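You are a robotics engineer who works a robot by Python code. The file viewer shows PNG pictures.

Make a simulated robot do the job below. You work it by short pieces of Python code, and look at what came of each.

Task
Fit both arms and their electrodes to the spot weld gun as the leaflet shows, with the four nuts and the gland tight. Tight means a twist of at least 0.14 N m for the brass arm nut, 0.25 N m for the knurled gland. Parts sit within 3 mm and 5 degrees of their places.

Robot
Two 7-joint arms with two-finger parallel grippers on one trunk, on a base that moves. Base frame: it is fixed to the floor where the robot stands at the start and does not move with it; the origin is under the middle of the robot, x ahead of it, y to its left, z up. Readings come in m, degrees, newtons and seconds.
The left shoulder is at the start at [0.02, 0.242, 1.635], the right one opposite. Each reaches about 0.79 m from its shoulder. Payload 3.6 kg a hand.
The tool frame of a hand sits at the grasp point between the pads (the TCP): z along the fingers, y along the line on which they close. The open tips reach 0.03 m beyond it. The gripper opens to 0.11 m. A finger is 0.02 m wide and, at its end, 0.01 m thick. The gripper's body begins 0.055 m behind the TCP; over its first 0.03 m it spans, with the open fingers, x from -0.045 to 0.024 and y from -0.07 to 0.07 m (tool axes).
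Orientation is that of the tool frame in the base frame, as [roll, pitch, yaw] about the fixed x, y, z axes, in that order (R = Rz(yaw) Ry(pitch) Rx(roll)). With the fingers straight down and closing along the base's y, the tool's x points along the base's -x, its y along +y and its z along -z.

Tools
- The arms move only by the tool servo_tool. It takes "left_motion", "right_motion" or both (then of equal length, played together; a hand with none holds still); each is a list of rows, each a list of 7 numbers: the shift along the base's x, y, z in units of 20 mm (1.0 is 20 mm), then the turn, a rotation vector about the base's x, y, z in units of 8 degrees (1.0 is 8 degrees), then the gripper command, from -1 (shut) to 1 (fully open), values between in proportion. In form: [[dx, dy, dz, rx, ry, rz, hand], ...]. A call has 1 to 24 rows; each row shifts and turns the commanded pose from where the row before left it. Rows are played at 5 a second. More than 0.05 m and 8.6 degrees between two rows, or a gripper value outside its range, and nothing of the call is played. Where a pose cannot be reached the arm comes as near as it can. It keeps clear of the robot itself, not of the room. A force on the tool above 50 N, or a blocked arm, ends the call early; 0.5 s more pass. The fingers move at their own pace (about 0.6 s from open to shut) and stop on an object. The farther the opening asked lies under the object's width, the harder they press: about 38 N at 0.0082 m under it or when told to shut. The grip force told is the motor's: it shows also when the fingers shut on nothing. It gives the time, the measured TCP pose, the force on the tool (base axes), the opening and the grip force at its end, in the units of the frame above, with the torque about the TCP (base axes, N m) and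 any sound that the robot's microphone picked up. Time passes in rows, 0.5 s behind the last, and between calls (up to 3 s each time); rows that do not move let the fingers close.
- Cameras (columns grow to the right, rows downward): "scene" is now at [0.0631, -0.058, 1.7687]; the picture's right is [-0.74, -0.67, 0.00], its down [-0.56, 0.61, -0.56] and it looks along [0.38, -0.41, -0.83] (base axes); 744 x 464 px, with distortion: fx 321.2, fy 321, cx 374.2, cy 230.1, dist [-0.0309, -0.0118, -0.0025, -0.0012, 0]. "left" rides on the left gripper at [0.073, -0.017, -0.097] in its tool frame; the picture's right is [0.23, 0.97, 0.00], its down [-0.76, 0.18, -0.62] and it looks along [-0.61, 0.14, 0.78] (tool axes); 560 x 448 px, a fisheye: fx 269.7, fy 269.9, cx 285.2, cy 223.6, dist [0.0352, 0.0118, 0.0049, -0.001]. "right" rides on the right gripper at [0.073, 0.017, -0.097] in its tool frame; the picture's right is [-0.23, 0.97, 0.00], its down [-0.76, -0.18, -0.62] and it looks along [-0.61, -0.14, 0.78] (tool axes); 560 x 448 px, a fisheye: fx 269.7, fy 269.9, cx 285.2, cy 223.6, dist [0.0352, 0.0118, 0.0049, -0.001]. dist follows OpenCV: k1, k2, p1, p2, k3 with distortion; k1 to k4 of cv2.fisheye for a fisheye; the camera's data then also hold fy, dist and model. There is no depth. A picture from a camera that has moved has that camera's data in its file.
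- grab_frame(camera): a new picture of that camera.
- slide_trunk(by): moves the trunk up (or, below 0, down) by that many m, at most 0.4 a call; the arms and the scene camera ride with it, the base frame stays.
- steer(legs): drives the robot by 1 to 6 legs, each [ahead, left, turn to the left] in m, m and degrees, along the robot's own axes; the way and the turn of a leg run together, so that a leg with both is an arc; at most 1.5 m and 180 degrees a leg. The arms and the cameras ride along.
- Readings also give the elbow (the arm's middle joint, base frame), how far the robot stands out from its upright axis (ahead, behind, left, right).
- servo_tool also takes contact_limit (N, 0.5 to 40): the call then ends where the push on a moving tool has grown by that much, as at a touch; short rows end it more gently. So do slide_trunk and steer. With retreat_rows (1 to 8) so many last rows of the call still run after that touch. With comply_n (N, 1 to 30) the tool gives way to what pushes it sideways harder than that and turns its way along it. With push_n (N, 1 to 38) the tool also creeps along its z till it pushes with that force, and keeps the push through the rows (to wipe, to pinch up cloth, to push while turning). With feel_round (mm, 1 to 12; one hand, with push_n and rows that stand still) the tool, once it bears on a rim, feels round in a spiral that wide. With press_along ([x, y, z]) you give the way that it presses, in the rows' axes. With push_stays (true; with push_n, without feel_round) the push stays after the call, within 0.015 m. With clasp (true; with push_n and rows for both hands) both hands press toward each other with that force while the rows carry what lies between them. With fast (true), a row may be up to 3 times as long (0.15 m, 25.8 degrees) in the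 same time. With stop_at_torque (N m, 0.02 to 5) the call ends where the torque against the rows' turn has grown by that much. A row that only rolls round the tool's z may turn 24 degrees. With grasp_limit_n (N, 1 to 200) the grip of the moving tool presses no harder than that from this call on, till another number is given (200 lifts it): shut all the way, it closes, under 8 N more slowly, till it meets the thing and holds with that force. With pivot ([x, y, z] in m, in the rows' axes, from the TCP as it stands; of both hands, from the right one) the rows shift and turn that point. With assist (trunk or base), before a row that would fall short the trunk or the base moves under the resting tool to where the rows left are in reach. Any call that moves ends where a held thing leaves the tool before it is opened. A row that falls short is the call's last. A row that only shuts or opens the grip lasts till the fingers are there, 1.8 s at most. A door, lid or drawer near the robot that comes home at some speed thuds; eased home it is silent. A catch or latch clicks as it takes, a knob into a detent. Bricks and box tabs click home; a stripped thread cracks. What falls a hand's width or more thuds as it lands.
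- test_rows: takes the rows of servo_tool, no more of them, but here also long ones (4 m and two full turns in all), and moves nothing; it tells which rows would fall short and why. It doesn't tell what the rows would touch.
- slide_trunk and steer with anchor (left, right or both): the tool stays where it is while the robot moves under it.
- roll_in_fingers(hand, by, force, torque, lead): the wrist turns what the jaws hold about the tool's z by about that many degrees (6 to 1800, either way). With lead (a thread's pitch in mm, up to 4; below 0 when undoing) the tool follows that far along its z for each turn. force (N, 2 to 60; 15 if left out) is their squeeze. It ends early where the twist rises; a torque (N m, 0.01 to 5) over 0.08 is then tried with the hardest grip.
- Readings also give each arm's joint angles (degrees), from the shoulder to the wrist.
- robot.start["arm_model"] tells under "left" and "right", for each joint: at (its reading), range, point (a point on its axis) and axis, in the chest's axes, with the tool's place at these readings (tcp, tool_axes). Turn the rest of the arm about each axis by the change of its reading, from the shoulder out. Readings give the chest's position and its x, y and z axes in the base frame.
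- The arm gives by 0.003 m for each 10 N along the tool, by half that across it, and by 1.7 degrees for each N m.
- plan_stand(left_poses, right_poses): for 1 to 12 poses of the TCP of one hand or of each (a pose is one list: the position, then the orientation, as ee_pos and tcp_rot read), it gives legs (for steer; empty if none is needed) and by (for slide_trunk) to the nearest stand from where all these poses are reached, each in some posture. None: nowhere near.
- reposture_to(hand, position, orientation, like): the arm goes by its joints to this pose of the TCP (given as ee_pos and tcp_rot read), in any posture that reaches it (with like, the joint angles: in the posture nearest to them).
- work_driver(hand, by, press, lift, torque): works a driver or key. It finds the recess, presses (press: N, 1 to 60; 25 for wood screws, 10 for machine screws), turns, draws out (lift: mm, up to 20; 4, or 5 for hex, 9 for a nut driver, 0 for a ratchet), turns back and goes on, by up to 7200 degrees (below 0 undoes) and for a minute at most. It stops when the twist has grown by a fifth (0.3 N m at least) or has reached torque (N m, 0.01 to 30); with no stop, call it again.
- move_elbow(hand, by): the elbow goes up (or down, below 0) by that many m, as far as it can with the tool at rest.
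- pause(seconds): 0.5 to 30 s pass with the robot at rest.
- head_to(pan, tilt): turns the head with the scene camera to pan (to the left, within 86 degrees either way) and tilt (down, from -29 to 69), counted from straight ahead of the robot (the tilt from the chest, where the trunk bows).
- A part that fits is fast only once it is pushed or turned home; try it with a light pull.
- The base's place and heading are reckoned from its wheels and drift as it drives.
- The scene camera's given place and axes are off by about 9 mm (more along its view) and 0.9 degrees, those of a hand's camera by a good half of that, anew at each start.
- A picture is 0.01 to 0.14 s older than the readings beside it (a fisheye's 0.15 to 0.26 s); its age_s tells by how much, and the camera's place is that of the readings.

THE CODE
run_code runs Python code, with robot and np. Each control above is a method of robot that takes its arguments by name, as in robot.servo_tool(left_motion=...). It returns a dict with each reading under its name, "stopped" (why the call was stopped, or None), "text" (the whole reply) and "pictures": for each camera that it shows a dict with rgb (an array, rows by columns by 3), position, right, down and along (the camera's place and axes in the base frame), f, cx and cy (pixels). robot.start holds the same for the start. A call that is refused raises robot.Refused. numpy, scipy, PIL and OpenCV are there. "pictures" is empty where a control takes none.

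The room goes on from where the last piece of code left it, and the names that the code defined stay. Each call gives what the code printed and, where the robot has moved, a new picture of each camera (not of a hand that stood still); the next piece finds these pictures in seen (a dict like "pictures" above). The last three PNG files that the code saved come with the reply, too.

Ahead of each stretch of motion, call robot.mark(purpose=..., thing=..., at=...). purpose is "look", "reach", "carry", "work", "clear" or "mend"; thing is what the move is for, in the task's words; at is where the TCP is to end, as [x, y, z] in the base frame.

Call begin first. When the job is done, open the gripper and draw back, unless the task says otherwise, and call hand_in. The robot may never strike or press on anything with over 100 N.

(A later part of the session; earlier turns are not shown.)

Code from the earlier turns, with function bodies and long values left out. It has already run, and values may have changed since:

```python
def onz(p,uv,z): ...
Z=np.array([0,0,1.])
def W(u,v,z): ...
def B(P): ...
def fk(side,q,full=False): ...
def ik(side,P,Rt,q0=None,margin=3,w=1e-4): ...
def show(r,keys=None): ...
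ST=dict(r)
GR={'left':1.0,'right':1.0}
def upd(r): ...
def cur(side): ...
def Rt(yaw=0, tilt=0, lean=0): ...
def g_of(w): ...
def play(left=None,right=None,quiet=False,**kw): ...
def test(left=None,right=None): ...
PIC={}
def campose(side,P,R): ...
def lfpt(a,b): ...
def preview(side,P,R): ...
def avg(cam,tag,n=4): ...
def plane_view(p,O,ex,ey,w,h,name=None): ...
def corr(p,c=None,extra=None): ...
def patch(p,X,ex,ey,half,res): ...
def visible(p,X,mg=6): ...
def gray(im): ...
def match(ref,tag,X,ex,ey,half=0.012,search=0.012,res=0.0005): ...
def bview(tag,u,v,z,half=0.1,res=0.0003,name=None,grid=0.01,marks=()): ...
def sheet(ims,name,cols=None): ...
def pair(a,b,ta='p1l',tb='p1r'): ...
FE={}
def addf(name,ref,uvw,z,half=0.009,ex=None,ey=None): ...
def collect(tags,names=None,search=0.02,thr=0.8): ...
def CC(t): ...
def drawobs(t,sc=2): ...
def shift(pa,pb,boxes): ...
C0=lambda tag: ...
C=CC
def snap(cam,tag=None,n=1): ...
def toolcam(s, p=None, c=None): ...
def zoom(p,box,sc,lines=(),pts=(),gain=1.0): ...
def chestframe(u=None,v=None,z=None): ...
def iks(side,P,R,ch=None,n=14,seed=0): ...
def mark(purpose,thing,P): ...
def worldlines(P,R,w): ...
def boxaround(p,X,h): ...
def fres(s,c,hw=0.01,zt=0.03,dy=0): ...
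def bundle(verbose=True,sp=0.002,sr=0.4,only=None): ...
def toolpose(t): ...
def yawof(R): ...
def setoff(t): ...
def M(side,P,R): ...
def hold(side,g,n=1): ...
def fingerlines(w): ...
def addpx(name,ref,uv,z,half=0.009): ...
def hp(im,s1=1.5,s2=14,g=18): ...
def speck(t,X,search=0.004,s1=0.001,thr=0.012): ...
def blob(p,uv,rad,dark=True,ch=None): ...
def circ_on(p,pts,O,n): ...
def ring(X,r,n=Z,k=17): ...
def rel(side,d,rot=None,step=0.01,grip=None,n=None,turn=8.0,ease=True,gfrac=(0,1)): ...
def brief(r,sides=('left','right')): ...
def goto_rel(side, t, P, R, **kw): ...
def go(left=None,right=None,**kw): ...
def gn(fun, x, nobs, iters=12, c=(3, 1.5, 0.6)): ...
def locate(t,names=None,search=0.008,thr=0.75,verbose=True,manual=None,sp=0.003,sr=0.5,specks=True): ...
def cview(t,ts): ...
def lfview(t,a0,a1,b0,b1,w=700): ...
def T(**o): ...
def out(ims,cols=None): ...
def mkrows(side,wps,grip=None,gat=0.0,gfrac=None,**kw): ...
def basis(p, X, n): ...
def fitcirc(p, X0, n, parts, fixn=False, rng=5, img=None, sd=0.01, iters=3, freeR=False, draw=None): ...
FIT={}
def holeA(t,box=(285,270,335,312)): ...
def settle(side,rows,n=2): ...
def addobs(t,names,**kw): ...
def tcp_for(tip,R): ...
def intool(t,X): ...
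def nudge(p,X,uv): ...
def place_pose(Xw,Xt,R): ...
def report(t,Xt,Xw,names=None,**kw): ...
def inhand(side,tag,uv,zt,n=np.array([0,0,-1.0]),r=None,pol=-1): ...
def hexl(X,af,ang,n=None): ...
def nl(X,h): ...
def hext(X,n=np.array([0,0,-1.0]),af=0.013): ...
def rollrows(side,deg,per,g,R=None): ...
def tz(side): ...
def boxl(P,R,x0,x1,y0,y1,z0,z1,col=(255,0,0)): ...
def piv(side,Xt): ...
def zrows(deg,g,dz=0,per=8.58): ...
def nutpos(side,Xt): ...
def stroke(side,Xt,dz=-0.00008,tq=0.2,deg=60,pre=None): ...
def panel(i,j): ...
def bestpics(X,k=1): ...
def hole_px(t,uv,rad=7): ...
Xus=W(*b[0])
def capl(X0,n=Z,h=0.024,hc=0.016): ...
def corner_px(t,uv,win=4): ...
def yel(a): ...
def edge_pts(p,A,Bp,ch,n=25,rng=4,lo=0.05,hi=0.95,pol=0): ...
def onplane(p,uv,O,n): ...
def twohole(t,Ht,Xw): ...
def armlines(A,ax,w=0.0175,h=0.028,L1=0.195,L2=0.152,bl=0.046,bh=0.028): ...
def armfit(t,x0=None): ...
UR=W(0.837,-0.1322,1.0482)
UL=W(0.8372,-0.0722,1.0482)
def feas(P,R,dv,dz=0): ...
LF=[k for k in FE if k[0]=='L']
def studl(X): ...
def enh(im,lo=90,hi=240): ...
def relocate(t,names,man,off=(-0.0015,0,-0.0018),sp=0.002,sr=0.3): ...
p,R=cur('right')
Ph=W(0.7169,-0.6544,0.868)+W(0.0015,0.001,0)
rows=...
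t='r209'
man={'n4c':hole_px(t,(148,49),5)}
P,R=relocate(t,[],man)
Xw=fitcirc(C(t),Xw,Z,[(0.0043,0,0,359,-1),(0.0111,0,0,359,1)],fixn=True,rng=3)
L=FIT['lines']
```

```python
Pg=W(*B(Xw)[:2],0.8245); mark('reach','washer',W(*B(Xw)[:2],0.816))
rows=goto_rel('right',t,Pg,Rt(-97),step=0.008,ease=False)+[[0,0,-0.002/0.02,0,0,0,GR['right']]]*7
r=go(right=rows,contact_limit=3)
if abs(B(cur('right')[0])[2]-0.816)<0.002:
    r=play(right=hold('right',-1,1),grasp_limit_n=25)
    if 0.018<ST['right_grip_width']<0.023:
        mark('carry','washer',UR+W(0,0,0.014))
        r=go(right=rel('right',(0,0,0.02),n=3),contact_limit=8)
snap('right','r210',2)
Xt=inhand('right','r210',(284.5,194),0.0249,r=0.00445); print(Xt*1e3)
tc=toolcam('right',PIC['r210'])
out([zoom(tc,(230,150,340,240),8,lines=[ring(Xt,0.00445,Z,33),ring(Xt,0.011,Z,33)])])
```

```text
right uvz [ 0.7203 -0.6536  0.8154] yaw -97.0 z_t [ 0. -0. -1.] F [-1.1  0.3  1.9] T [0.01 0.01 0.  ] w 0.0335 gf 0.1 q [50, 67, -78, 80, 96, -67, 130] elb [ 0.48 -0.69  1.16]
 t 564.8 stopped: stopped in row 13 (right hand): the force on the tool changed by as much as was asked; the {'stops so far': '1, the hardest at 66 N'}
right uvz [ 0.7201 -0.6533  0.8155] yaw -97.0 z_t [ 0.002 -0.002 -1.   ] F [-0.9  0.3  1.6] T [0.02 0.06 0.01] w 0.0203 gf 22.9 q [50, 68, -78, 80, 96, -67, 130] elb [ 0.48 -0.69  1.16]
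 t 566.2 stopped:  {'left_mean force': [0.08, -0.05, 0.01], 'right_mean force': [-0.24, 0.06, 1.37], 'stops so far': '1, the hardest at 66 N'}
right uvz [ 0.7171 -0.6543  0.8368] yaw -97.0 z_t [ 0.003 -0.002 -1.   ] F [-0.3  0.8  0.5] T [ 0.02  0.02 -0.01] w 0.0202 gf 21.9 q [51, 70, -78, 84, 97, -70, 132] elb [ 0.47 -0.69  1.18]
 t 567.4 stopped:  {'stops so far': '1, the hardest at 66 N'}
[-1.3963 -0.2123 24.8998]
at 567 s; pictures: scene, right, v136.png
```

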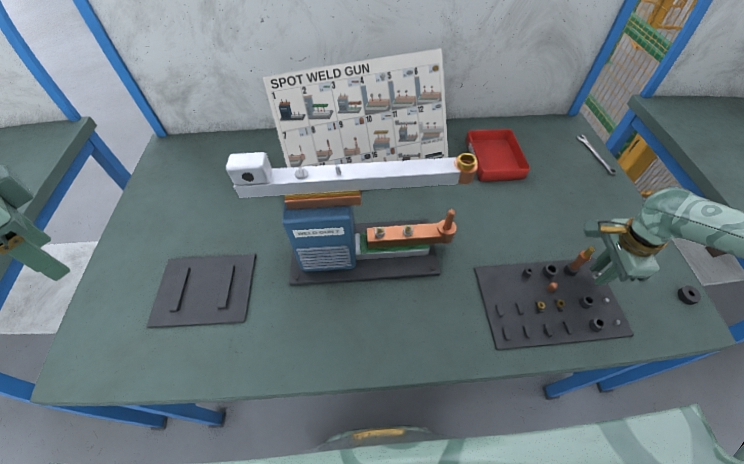

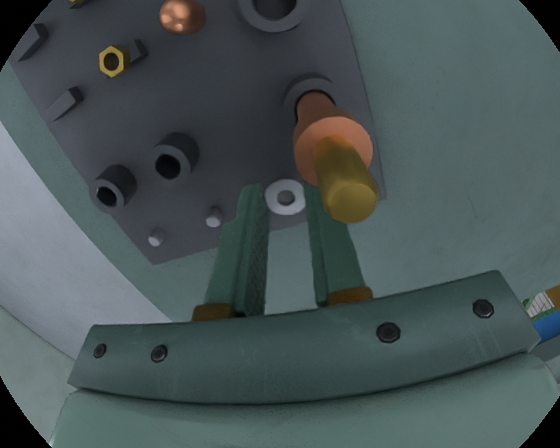

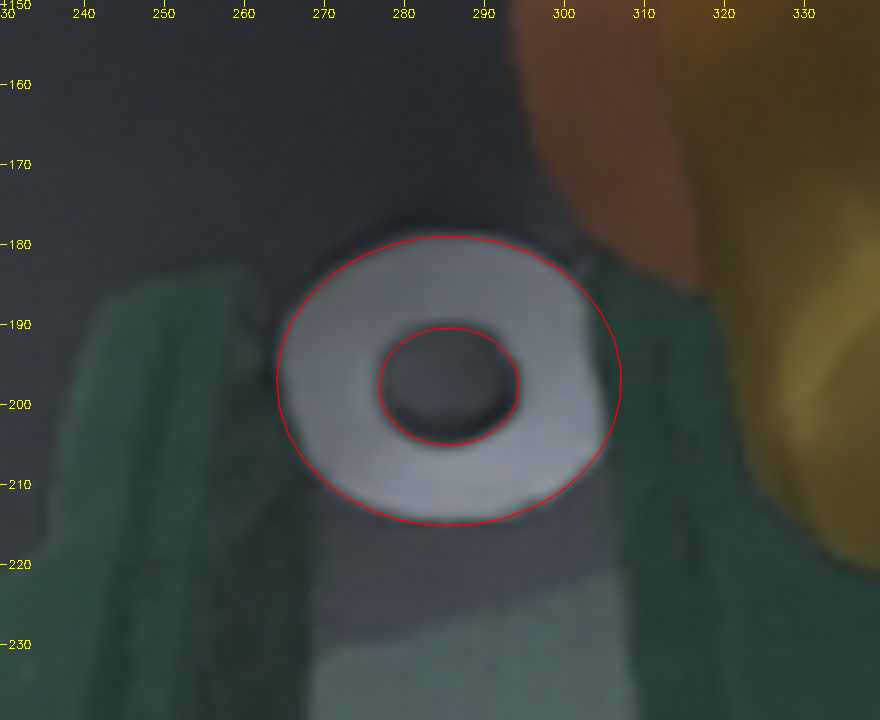

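```python
Xt_prev=np.array([0.0005,0.00015,0.0249]); R20=Rt(-20)
ULrd=W(0.8395,-0.0712,0)+(R20@Xt_prev)*[1,1,0]   # left stud in reading frame
URrd=ULrd+W(-0.0002,-0.060,0)
Ph=(URrd-R20@Xt)*[1,1,0]+Z*1.080
mark('carry','washer',URrd+Z*1.065)
p,R=cur('right')
rows=mkrows('right',[(W(0.712,-0.657,0.925),Rt(-95)),(W(0.715,-0.55,1.03),Rt(-62)),(W(0.765,-0.29,1.11),Rt(-25)),(Ph+W(-0.008,-0.012,0.028),R20),(Ph,R20)],step=0.036)
print(len(rows))
r=go(right=settle('right',rows))
snap('right','r211',2); t='r211'
out([zoom(PIC[t],(240,130,400,240),8)])
```

```text
21
right uvz [ 0.8396 -0.1309  1.0796] yaw -19.9 z_t [ 0.002 -0.001 -1.   ] F [-0.4  0.4  0. ] T [ 0.01 -0.02  0.01] w 0.0202 gf 22.7 q [86, -2, -74, 62, 118, -124, 125] elb [ 0.68 -0.37  1.23]
 t 572.0 stopped:  {'left_mean force': [0.02, -0.16, -0.37], 'right_mean force': [0.21, 0.05, -0.28], 'stops so far': '1, the hardest at 66 N'}
at 572 s; pictures: scene, right, v137.png
```

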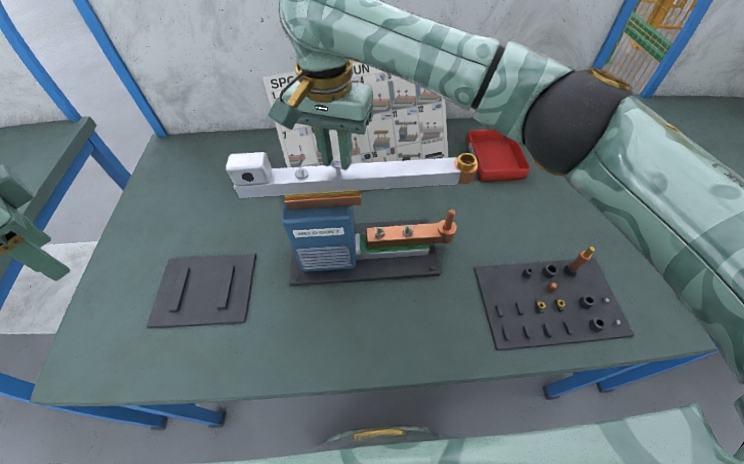

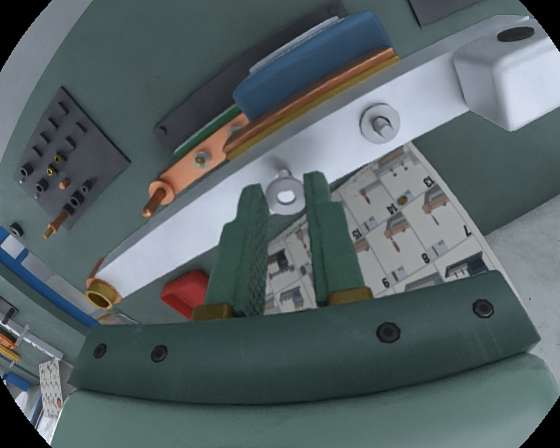

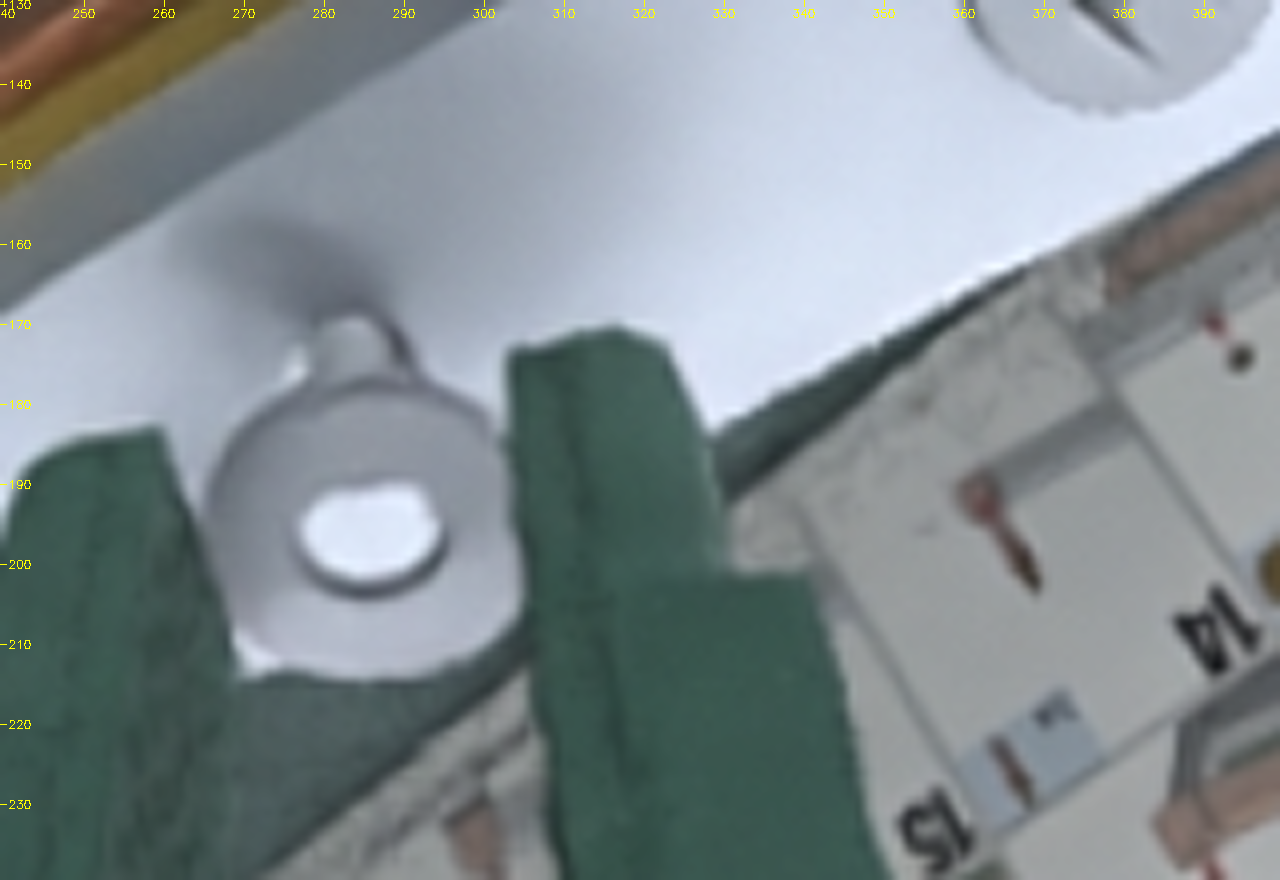

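```python
P,R=relocate(t,LF,{'uLt':(386.5,131.5)},off=(-0.0018,-0.0015,-0.0016)); print((B(P+R@Xt)-B(UR))*1e3)
wl=[ring(UL-0.012*Z,0.0111,Z,33)]
out([zoom(C(t),(262,162,308,208),16,lines=studl(UR)+[(ring(P+R@Xt,0.00445,Z,25),(0,255,0))]),zoom(C(t),(357,100,403,146),16,lines=studl(UL)[:2]+wl),enh(zoom(C(t),(262,162,308,208),16)),enh(zoom(C(t),(357,100,403,146),16))],2)
```

```text
r211 7 {'L10': 0.3, 'L11': 0.0, 'L12': 0.2, 'L21': 0.2, 'L40': 0.0, 'L51': 0.3, 'uLt': 0.0}
off right [-1.3 -0.7 -0.1] [ 0.09 -0.03 -0.09]
tool [ 0.8383 -0.1316  1.0795] reading [ 0.8396 -0.1309  1.0796]
[ 2.6331 -0.0362  6.3762]
at 572 s; pictures: v138.png
```

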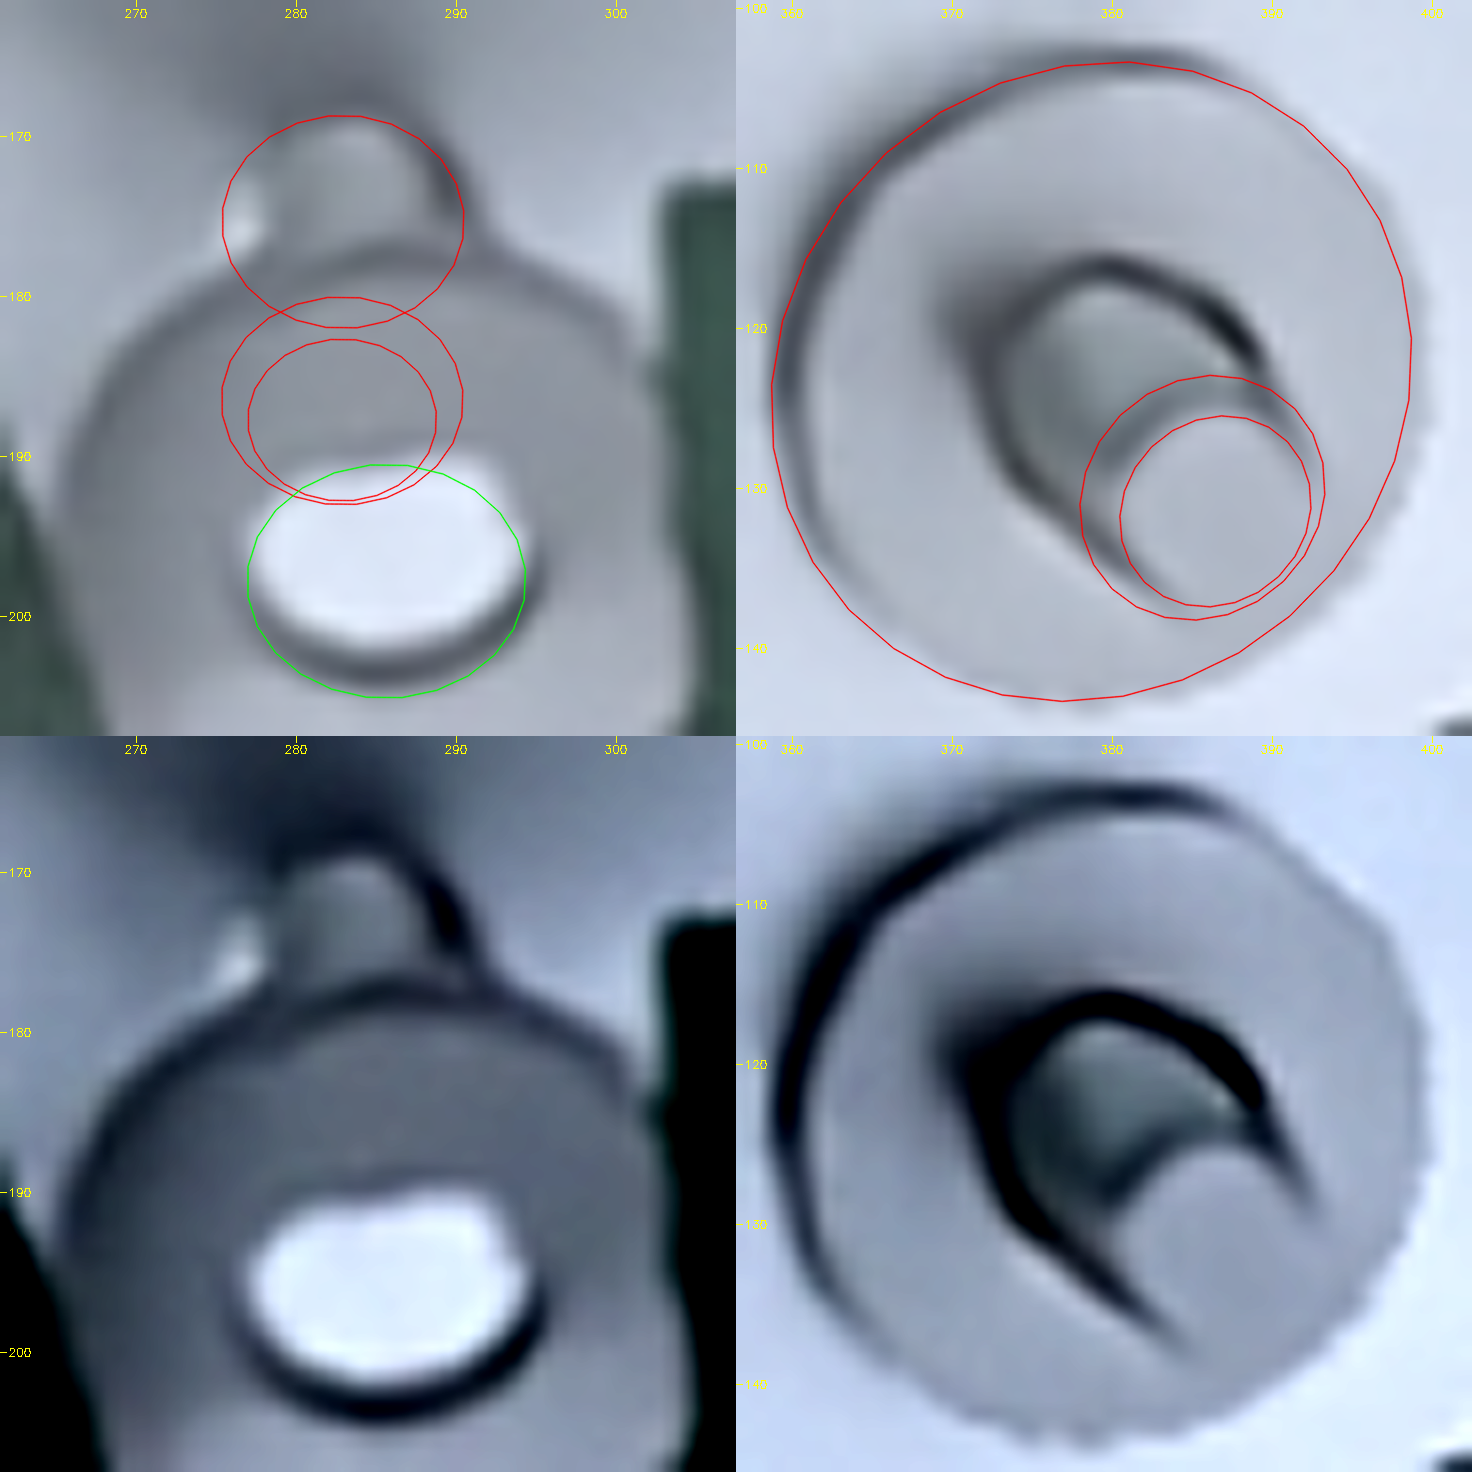

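```python
r=go(right=settle('right',rel('right',(-0.0028,0.0001,-0.0028),n=2)),contact_limit=3)
snap('right','r212',2); t='r212'
out([enh(zoom(C(t),(262,168,308,214),16)),enh(zoom(C(t),(360,103,406,149),16))])
```

```text
right uvz [ 0.8372 -0.1316  1.0762] yaw -20.1 z_t [ 0.002 -0.001 -1.   ] F [ 1.  -0.5 -0.1] T [-0.02  0.    0.01] w 0.0202 gf 22.4 q [86, -1, -75, 63, 118, -124, 126] elb [ 0.68 -0.37  1.23]
 t 573.0 stopped:  {'left_mean force': [-0.34, 0.06, 0.48], 'right_mean force': [0.2, 0.0, -0.4], 'stops so far': '1, the hardest at 66 N'}
at 573 s; pictures: scene, right, v139.png
```

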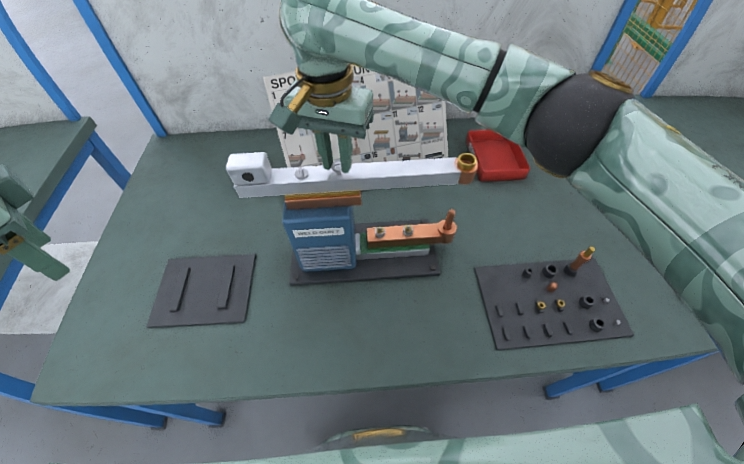

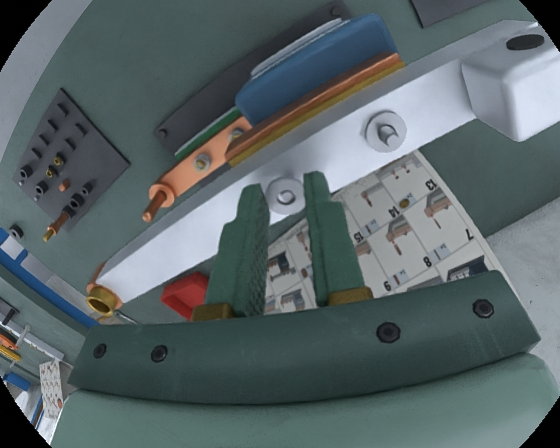

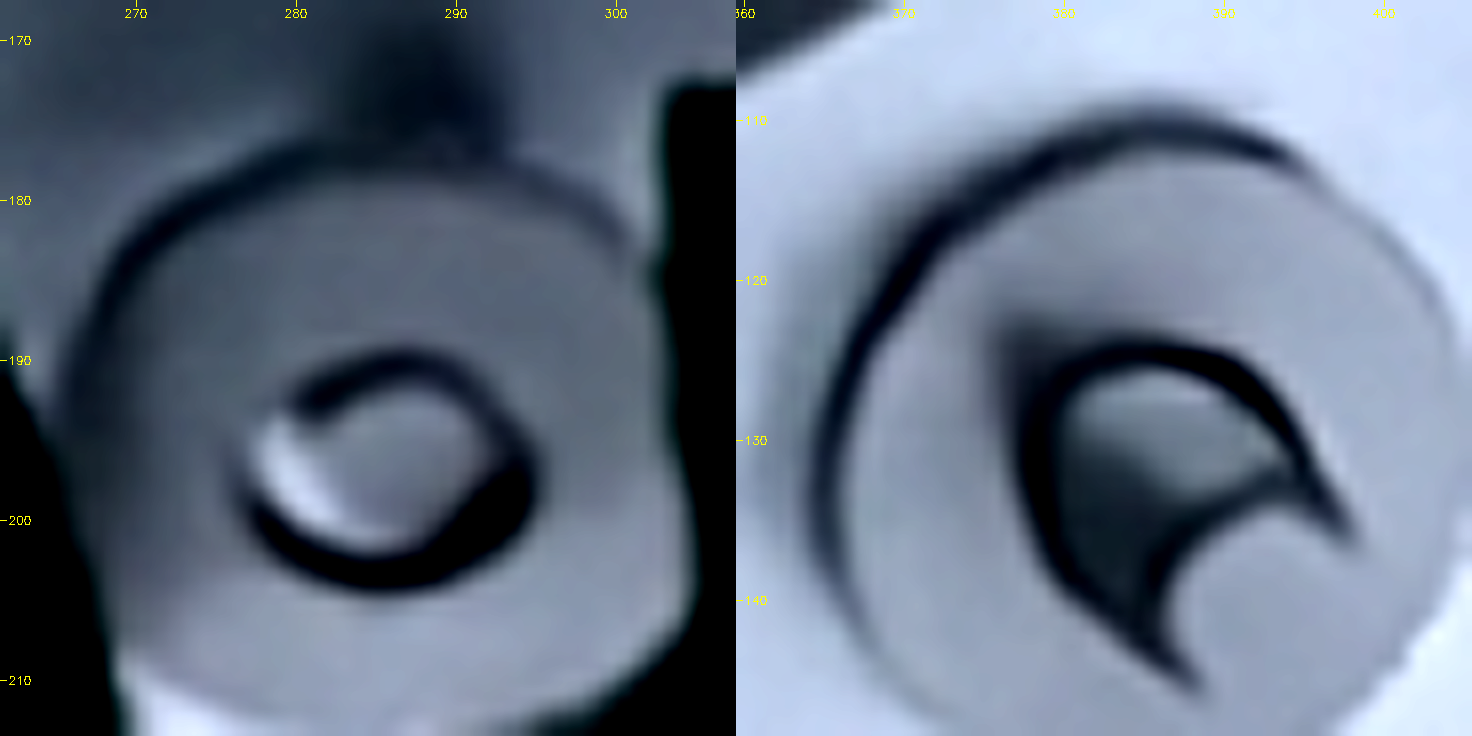

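```python
P,R=relocate(t,LF,{'uLt':(392.8,140.3),'uRt':(287.3,196.2)},off=(-0.0018,-0.0012,-0.001)); e=B(P+R@Xt)-B(UR); print(e*1e3)
if np.linalg.norm(e[:2])<0.002:
    p,R=cur('right')
    rows=mkrows('right',[(p+W(-e[0]*0.85,-e[1]*0.85,0),R)],n=1)+[[0,0,-0.0021/0.02,0,0,0,-1.0]]*8
    r=go(right=rows,contact_limit=3)
    snap('right','r213',2); t='r213'
    out([zoom(PIC[t],(240,130,400,240),8)])
```

```text
r212 8 {'L10': 0.3, 'L11': 0.1, 'L12': 0.3, 'L21': 0.1, 'L40': 0.1, 'L51': 0.4, 'uLt': 0.1, 'uRt': 0.0}
off right [-2.4 -0.4 -0.7] [-0.03 -0.05  0.22]
tool [ 0.8348 -0.132   1.0755] reading [ 0.8372 -0.1316  1.0762]
[-0.894  -0.4519  2.3958]
right uvz [ 0.8381 -0.1305  1.0644] yaw -20.0 z_t [ 0.001 -0.002 -1.   ] F [-0.9 -1.4  1.7] T [-0.02  0.02  0.01] w 0.0194 gf 20.9 q [85, -2, -75, 62, 116, -122, 124] elb [ 0.68 -0.37  1.22]
 t 575.4 stopped: stopped in row 9 (right hand): the force on the tool changed by as much as was asked; the  {'stops so far': '1, the hardest at 66 N'}
at 575 s; pictures: scene, right, v140.png
```

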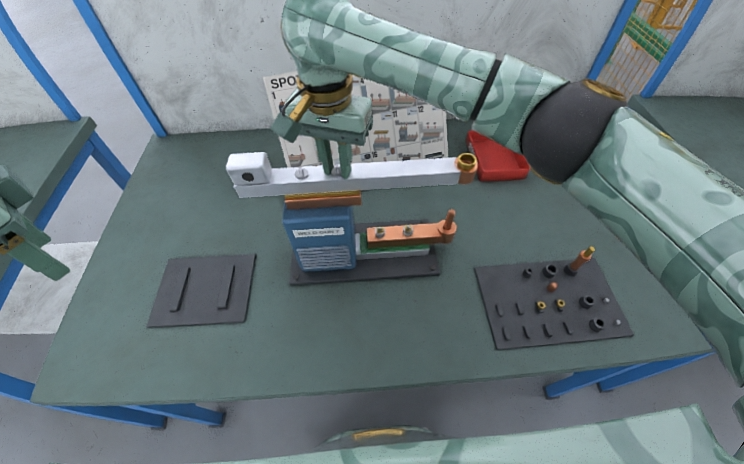

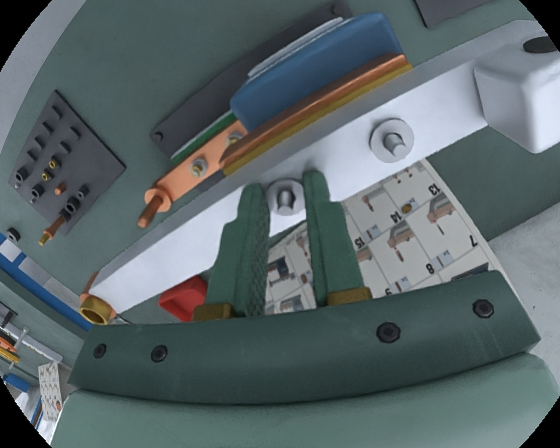

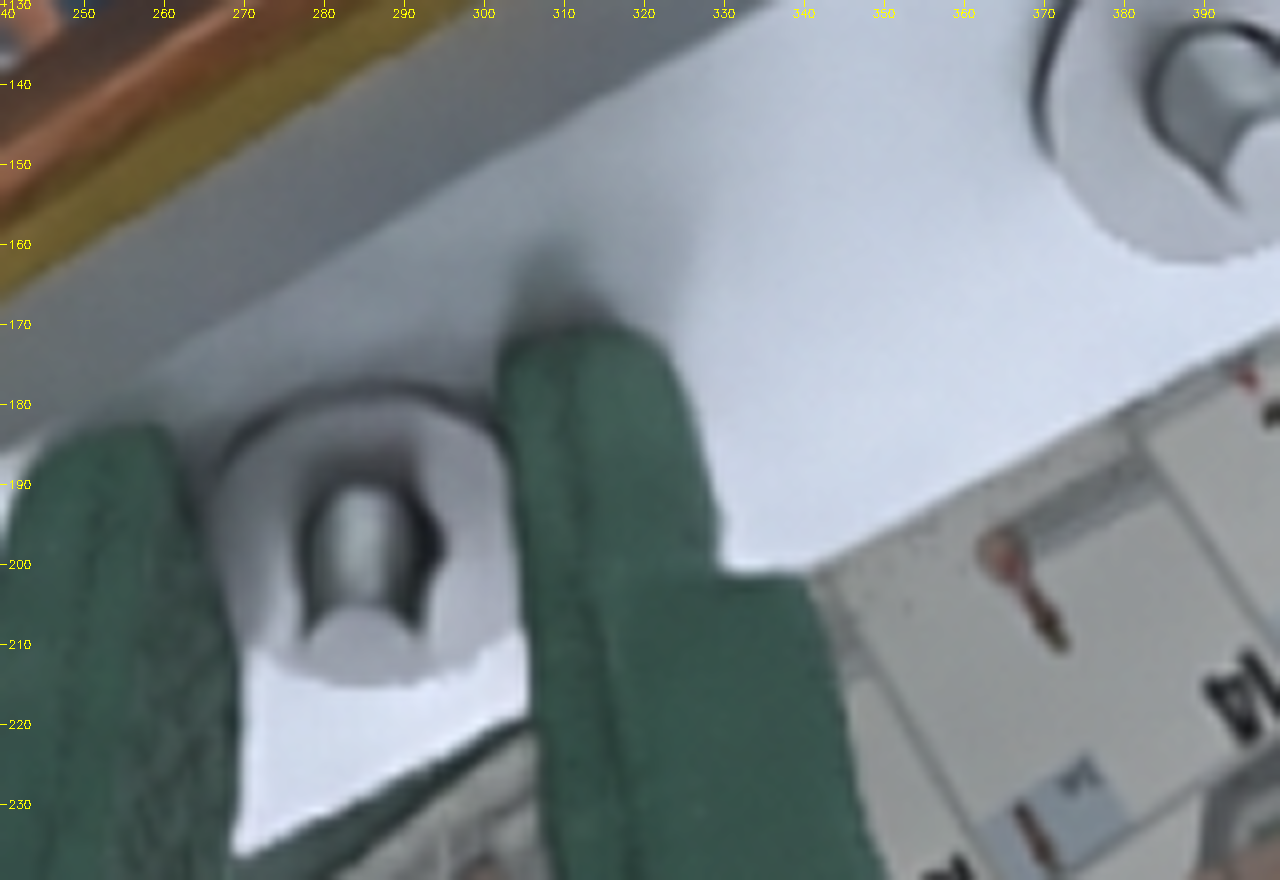

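```python
p,R=cur('right'); URrd=(p+R@Xt)*[1,1,0]; print(B(URrd),B(ULrd))
mark('clear','washer',p+W(0,0,0.04))
r=play(right=hold('right',g_of(0.029),1),quiet=True)
r=go(right=rel('right',(0,0,0.036),step=0.016))
snap('right','r214')
Ph=W(0.6685,-0.5146,0.856)+W(0.002,0,0)
mark('reach','brass arm nut',Ph)
rows=mkrows('right',[(W(0.76,-0.27,1.10),Rt(-14)),(W(0.68,-0.47,0.97),Rt(-4)),(Ph,Rt(0))],step=0.036)
r=go(right=settle('right',rows))
snap('right','r215',2); t='r215'
out([zoom(PIC['r214'],(240,90,400,220),6),zoom(PIC[t],(200,110,360,240),6)])
```

```text
[ 0.8394 -0.1313  0.    ] [ 0.8391 -0.0709  0.    ]
right uvz [ 0.8386 -0.1284  1.0987] yaw -20.1 z_t [-0.001 -0.002 -1.   ] F [-0.1  0.3  0.2] T [ 0.01  0.01 -0.01] w 0.029 gf 0.1 q [89, -2, -75, 62, 122, -125, 127] elb [ 0.68 -0.36  1.24]
 t 577.1 stopped:  {'stops so far': '1, the hardest at 66 N'}
right uvz [ 0.6683 -0.5161  0.8564] yaw -0.2 z_t [-0.003  0.002 -1.   ] F [ 0.4 -0.2 -0.3] T [ 0.03 -0.01  0.02] w 0.029 gf 0.0 q [36, 67, -62, 112, 85, -86, 69] elb [ 0.46 -0.69  1.15]
 t 580.9 stopped:  {'left_mean force': [0.07, 0.07, 0.07], 'right_mean force': [0.35, -0.34, -0.4], 'stops so far': '1, the hardest at 66 N'}
at 581 s; pictures: scene, right, v141.png
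```

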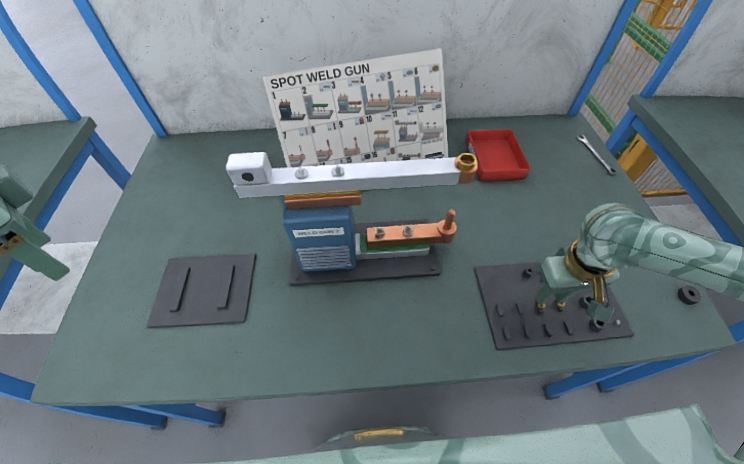

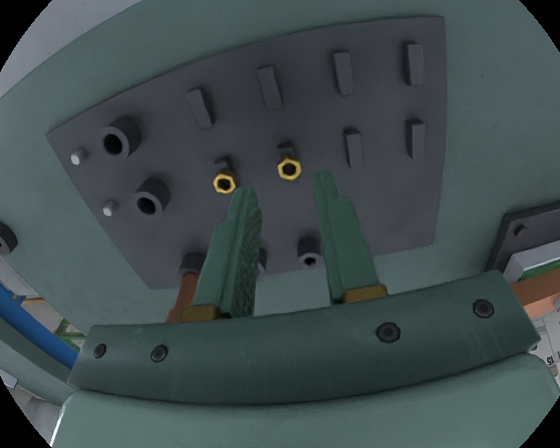

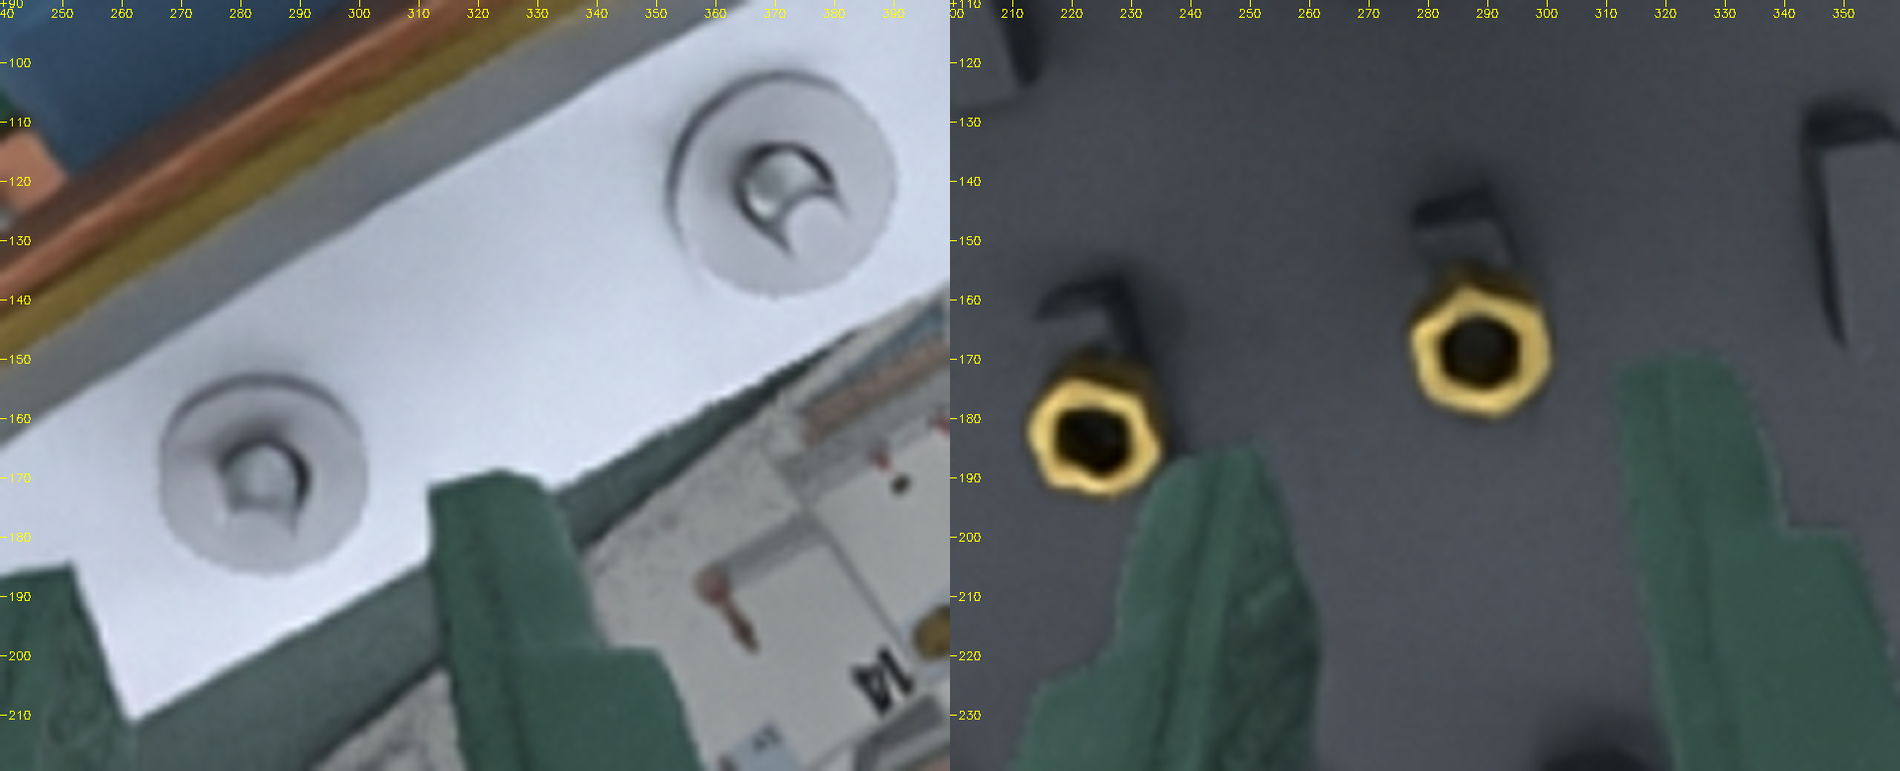

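```python
man={'n3c':hole_px(t,(288.6,168.8),5),'n4c':hole_px(t,(223.6,183.8),5)}
P,R=relocate(t,[],man)
N3=FE['n3c']['X']; N4=FE['n4c']['X']
im=zoom(C(t),(205,145,315,205),10,lines=[hexl(N3,0.013,0),hexl(N4,0.013,0)])
Pg=place_pose(N3,np.array([0,0,0.0218]),Rt(0)); mark('reach','brass arm nut',Pg)
r=go(right=settle('right',goto_rel('right',t,Pg,Rt(0),step=0.009)),contact_limit=4)
snap('right','r216',2); t='r216'
man={'n3c':hole_px(t,(284.5,199),6)}
print(man, inhand('right',t,man['n3c'],0.0218)*1e3)
out([im,zoom(PIC[t],(230,160,340,240),8)])
```

```text
r215 2 {'n3c': 0.1, 'n4c': 0.1}
off right [ 0.1 -0.8 -0.7] [-0.11 -0.25 -0.11]
tool [ 0.6684 -0.5169  0.8557] reading [ 0.6683 -0.5161  0.8564]
right uvz [ 0.6696 -0.5153  0.8245] yaw 0.2 z_t [-0.002  0.002 -1.   ] F [ 0.1  0.7 -0.4] T [-0.02 -0.04  0.01] w 0.029 gf 0.1 q [34, 64, -63, 107, 81, -82, 66] elb [ 0.46 -0.68  1.13]
 t 582.8 stopped:  {'left_mean force': [-0.07, -0.01, -0.33], 'right_mean force': [0.24, -0.26, -0.04], 'stops so far': '1, the hardest at 66 N'}
{'n3c': array([284.2868, 198.2461])} [ 0.5529 -0.4645 21.8   ]
at 583 s; pictures: scene, right, v142.png
```

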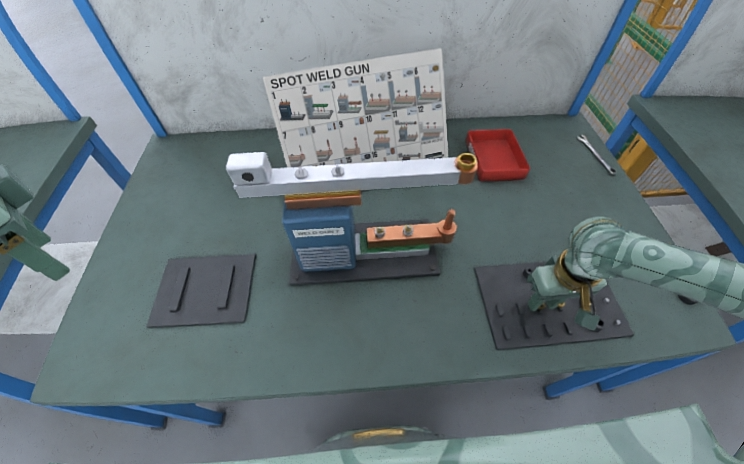

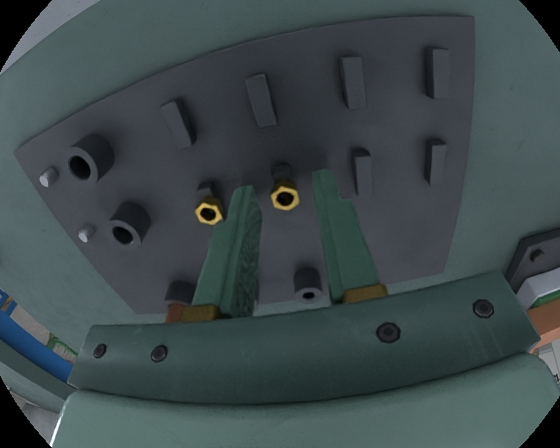

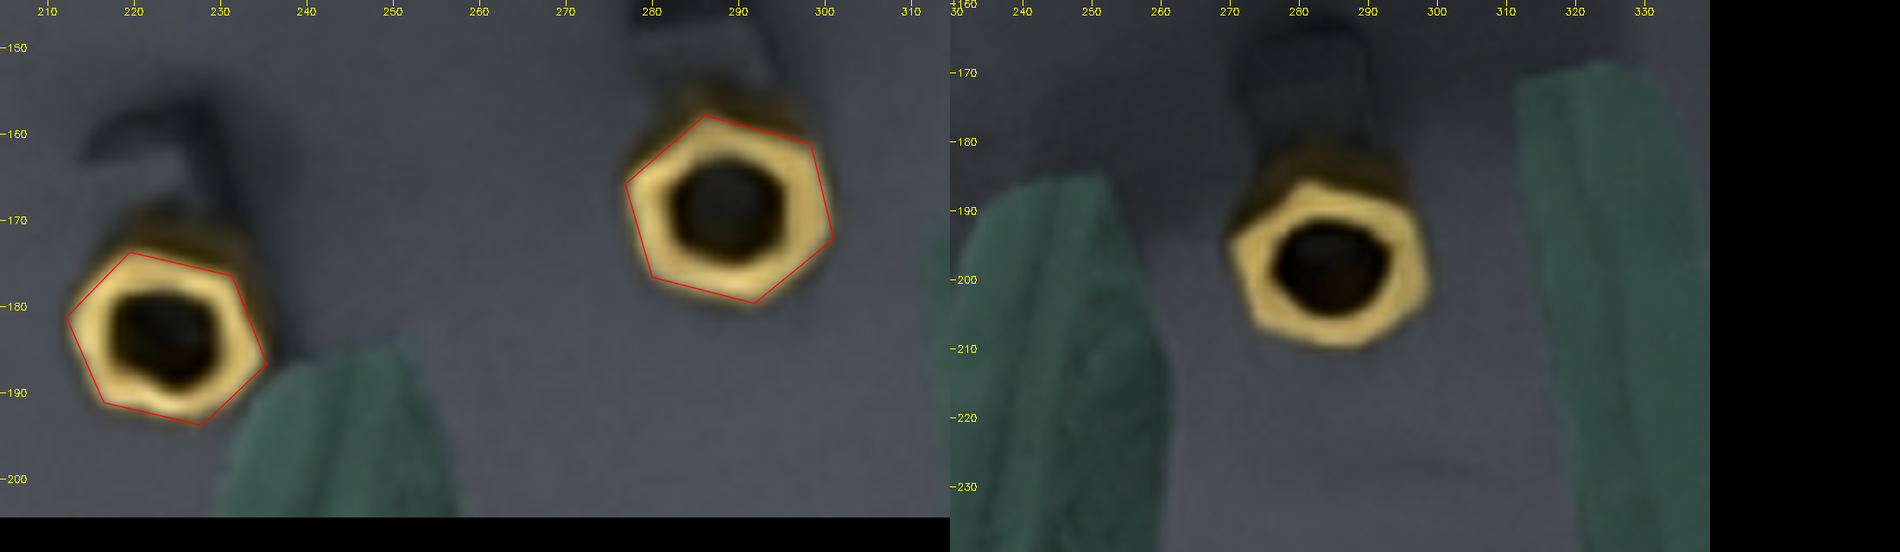

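```python
r=play(right=hold('right',-1,1),grasp_limit_n=30)
if 0.011<ST['right_grip_width']<0.0145:
    mark('carry','brass arm nut',ULrd+Z*1.072)
    r=go(right=rel('right',(0,0,0.02),n=3),contact_limit=8)
snap('right','r217',2); t='r217'
Xt=inhand('right',t,hole_px(t,(284.5,198),6),0.0218); print(Xt*1e3)
tc=toolcam('right',PIC[t])
out([zoom(tc,(250,165,320,230),12,lines=[hext(Xt),ring(Xt,0.004,Z,25)])])
print([(k,B(FE[k]['X']).round(3).tolist()) for k in ('L00','L03','L60','L63','L30')])
```

```text
right uvz [ 0.6699 -0.5152  0.8249] yaw 0.2 z_t [-0.002  0.002 -1.   ] F [-0.6  0.1  0.9] T [-0.    0.01  0.  ] w 0.0123 gf 29.1 q [34, 64, -63, 107, 81, -82, 66] elb [ 0.46 -0.68  1.13]
 t 583.8 stopped:  {'left_mean force': [-0.09, -0.06, 0.19], 'right_mean force': [-0.05, -0.08, -0.01], 'stops so far': '1, the hardest at 66 N'}
right uvz [ 0.6696 -0.5132  0.8456] yaw 0.2 z_t [-0.003  0.002 -1.   ] F [0.2 0.3 0.1] T [-0.    0.01 -0.01] w 0.0123 gf 29.2 q [35, 66, -63, 110, 83, -85, 68] elb [ 0.46 -0.68  1.15]
 t 585.1 stopped:  {'stops so far': '1, the hardest at 66 N'}
[-0.2499 -0.6145 21.8   ]
[('L00', [1.011, -0.039, 0.818]), ('L03', [1.495, 0.269, 0.839]), ('L60', [1.084, -0.375, 0.817]), ('L63', [1.195, -0.358, 1.008]), ('L30', [1.049, -0.207, 0.817])]
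at 585 s; pictures: scene, right, v143.png
```

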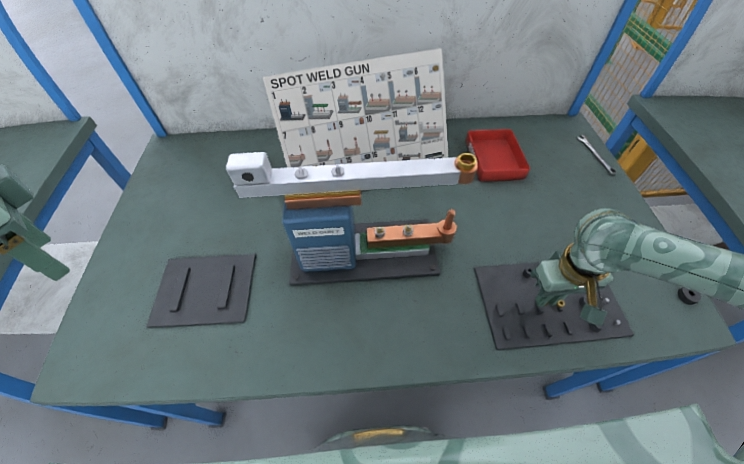

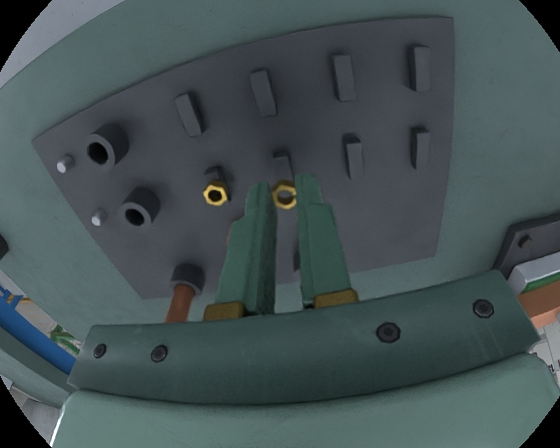

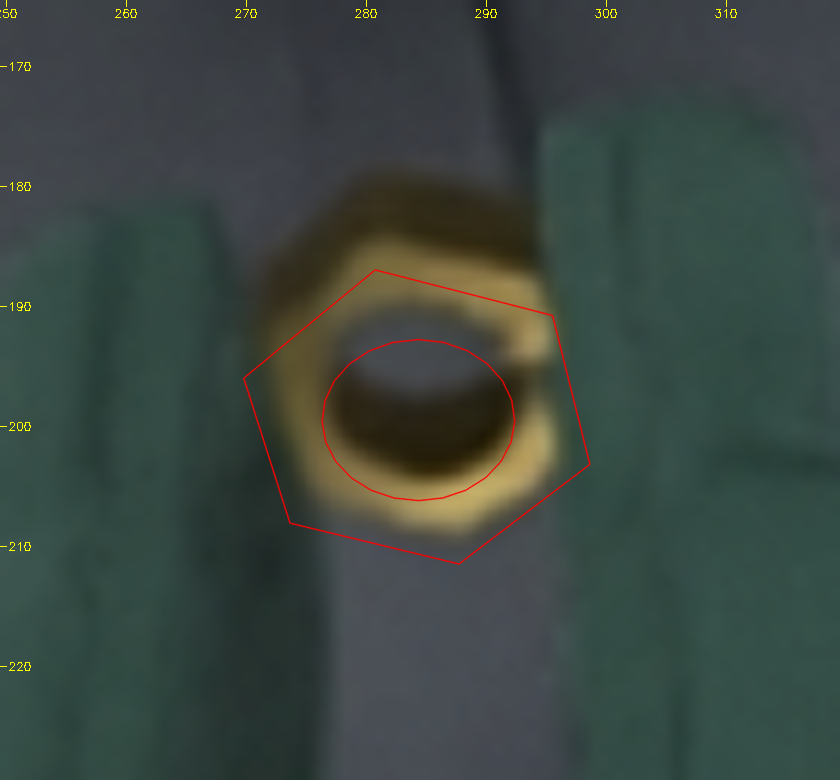

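```python
Xt=inhand('right',t,(284.8,196.7),0.0225); print(Xt*1e3)
R150=Rt(150)
Ph=(ULrd-R150@Xt)*[1,1,0]+Z*1.101
rows=mkrows('right',[(W(0.68,-0.47,0.96),Rt(25)),(W(0.75,-0.28,1.10),Rt(85)),(Ph+W(-0.012,-0.03,0.012),Rt(140)),(Ph,R150)],step=0.036)
print(len(rows))
r=go(right=settle('right',rows))
snap('right','r218',2); t='r218'
out([zoom(PIC[t],(220,100,400,230),7)])
```

```text
[ 0.9444 -0.1086 22.5   ]
21
right uvz [ 0.8394 -0.0718  1.1015] yaw 150.0 z_t [-0.002 -0.003 -1.   ] F [-0.1 -0.3  0. ] T [0.01 0.01 0.  ] w 0.0123 gf 28.8 q [85, -17, -60, 45, 108, -133, -46] elb [ 0.66 -0.29  1.23]
 t 590.0 stopped:  {'left_mean force': [-0.13, -0.17, -0.06], 'right_mean force': [0.75, 0.54, -0.39], 'stops so far': '1, the hardest at 66 N'}
at 590 s; pictures: scene, right, v144.png
```

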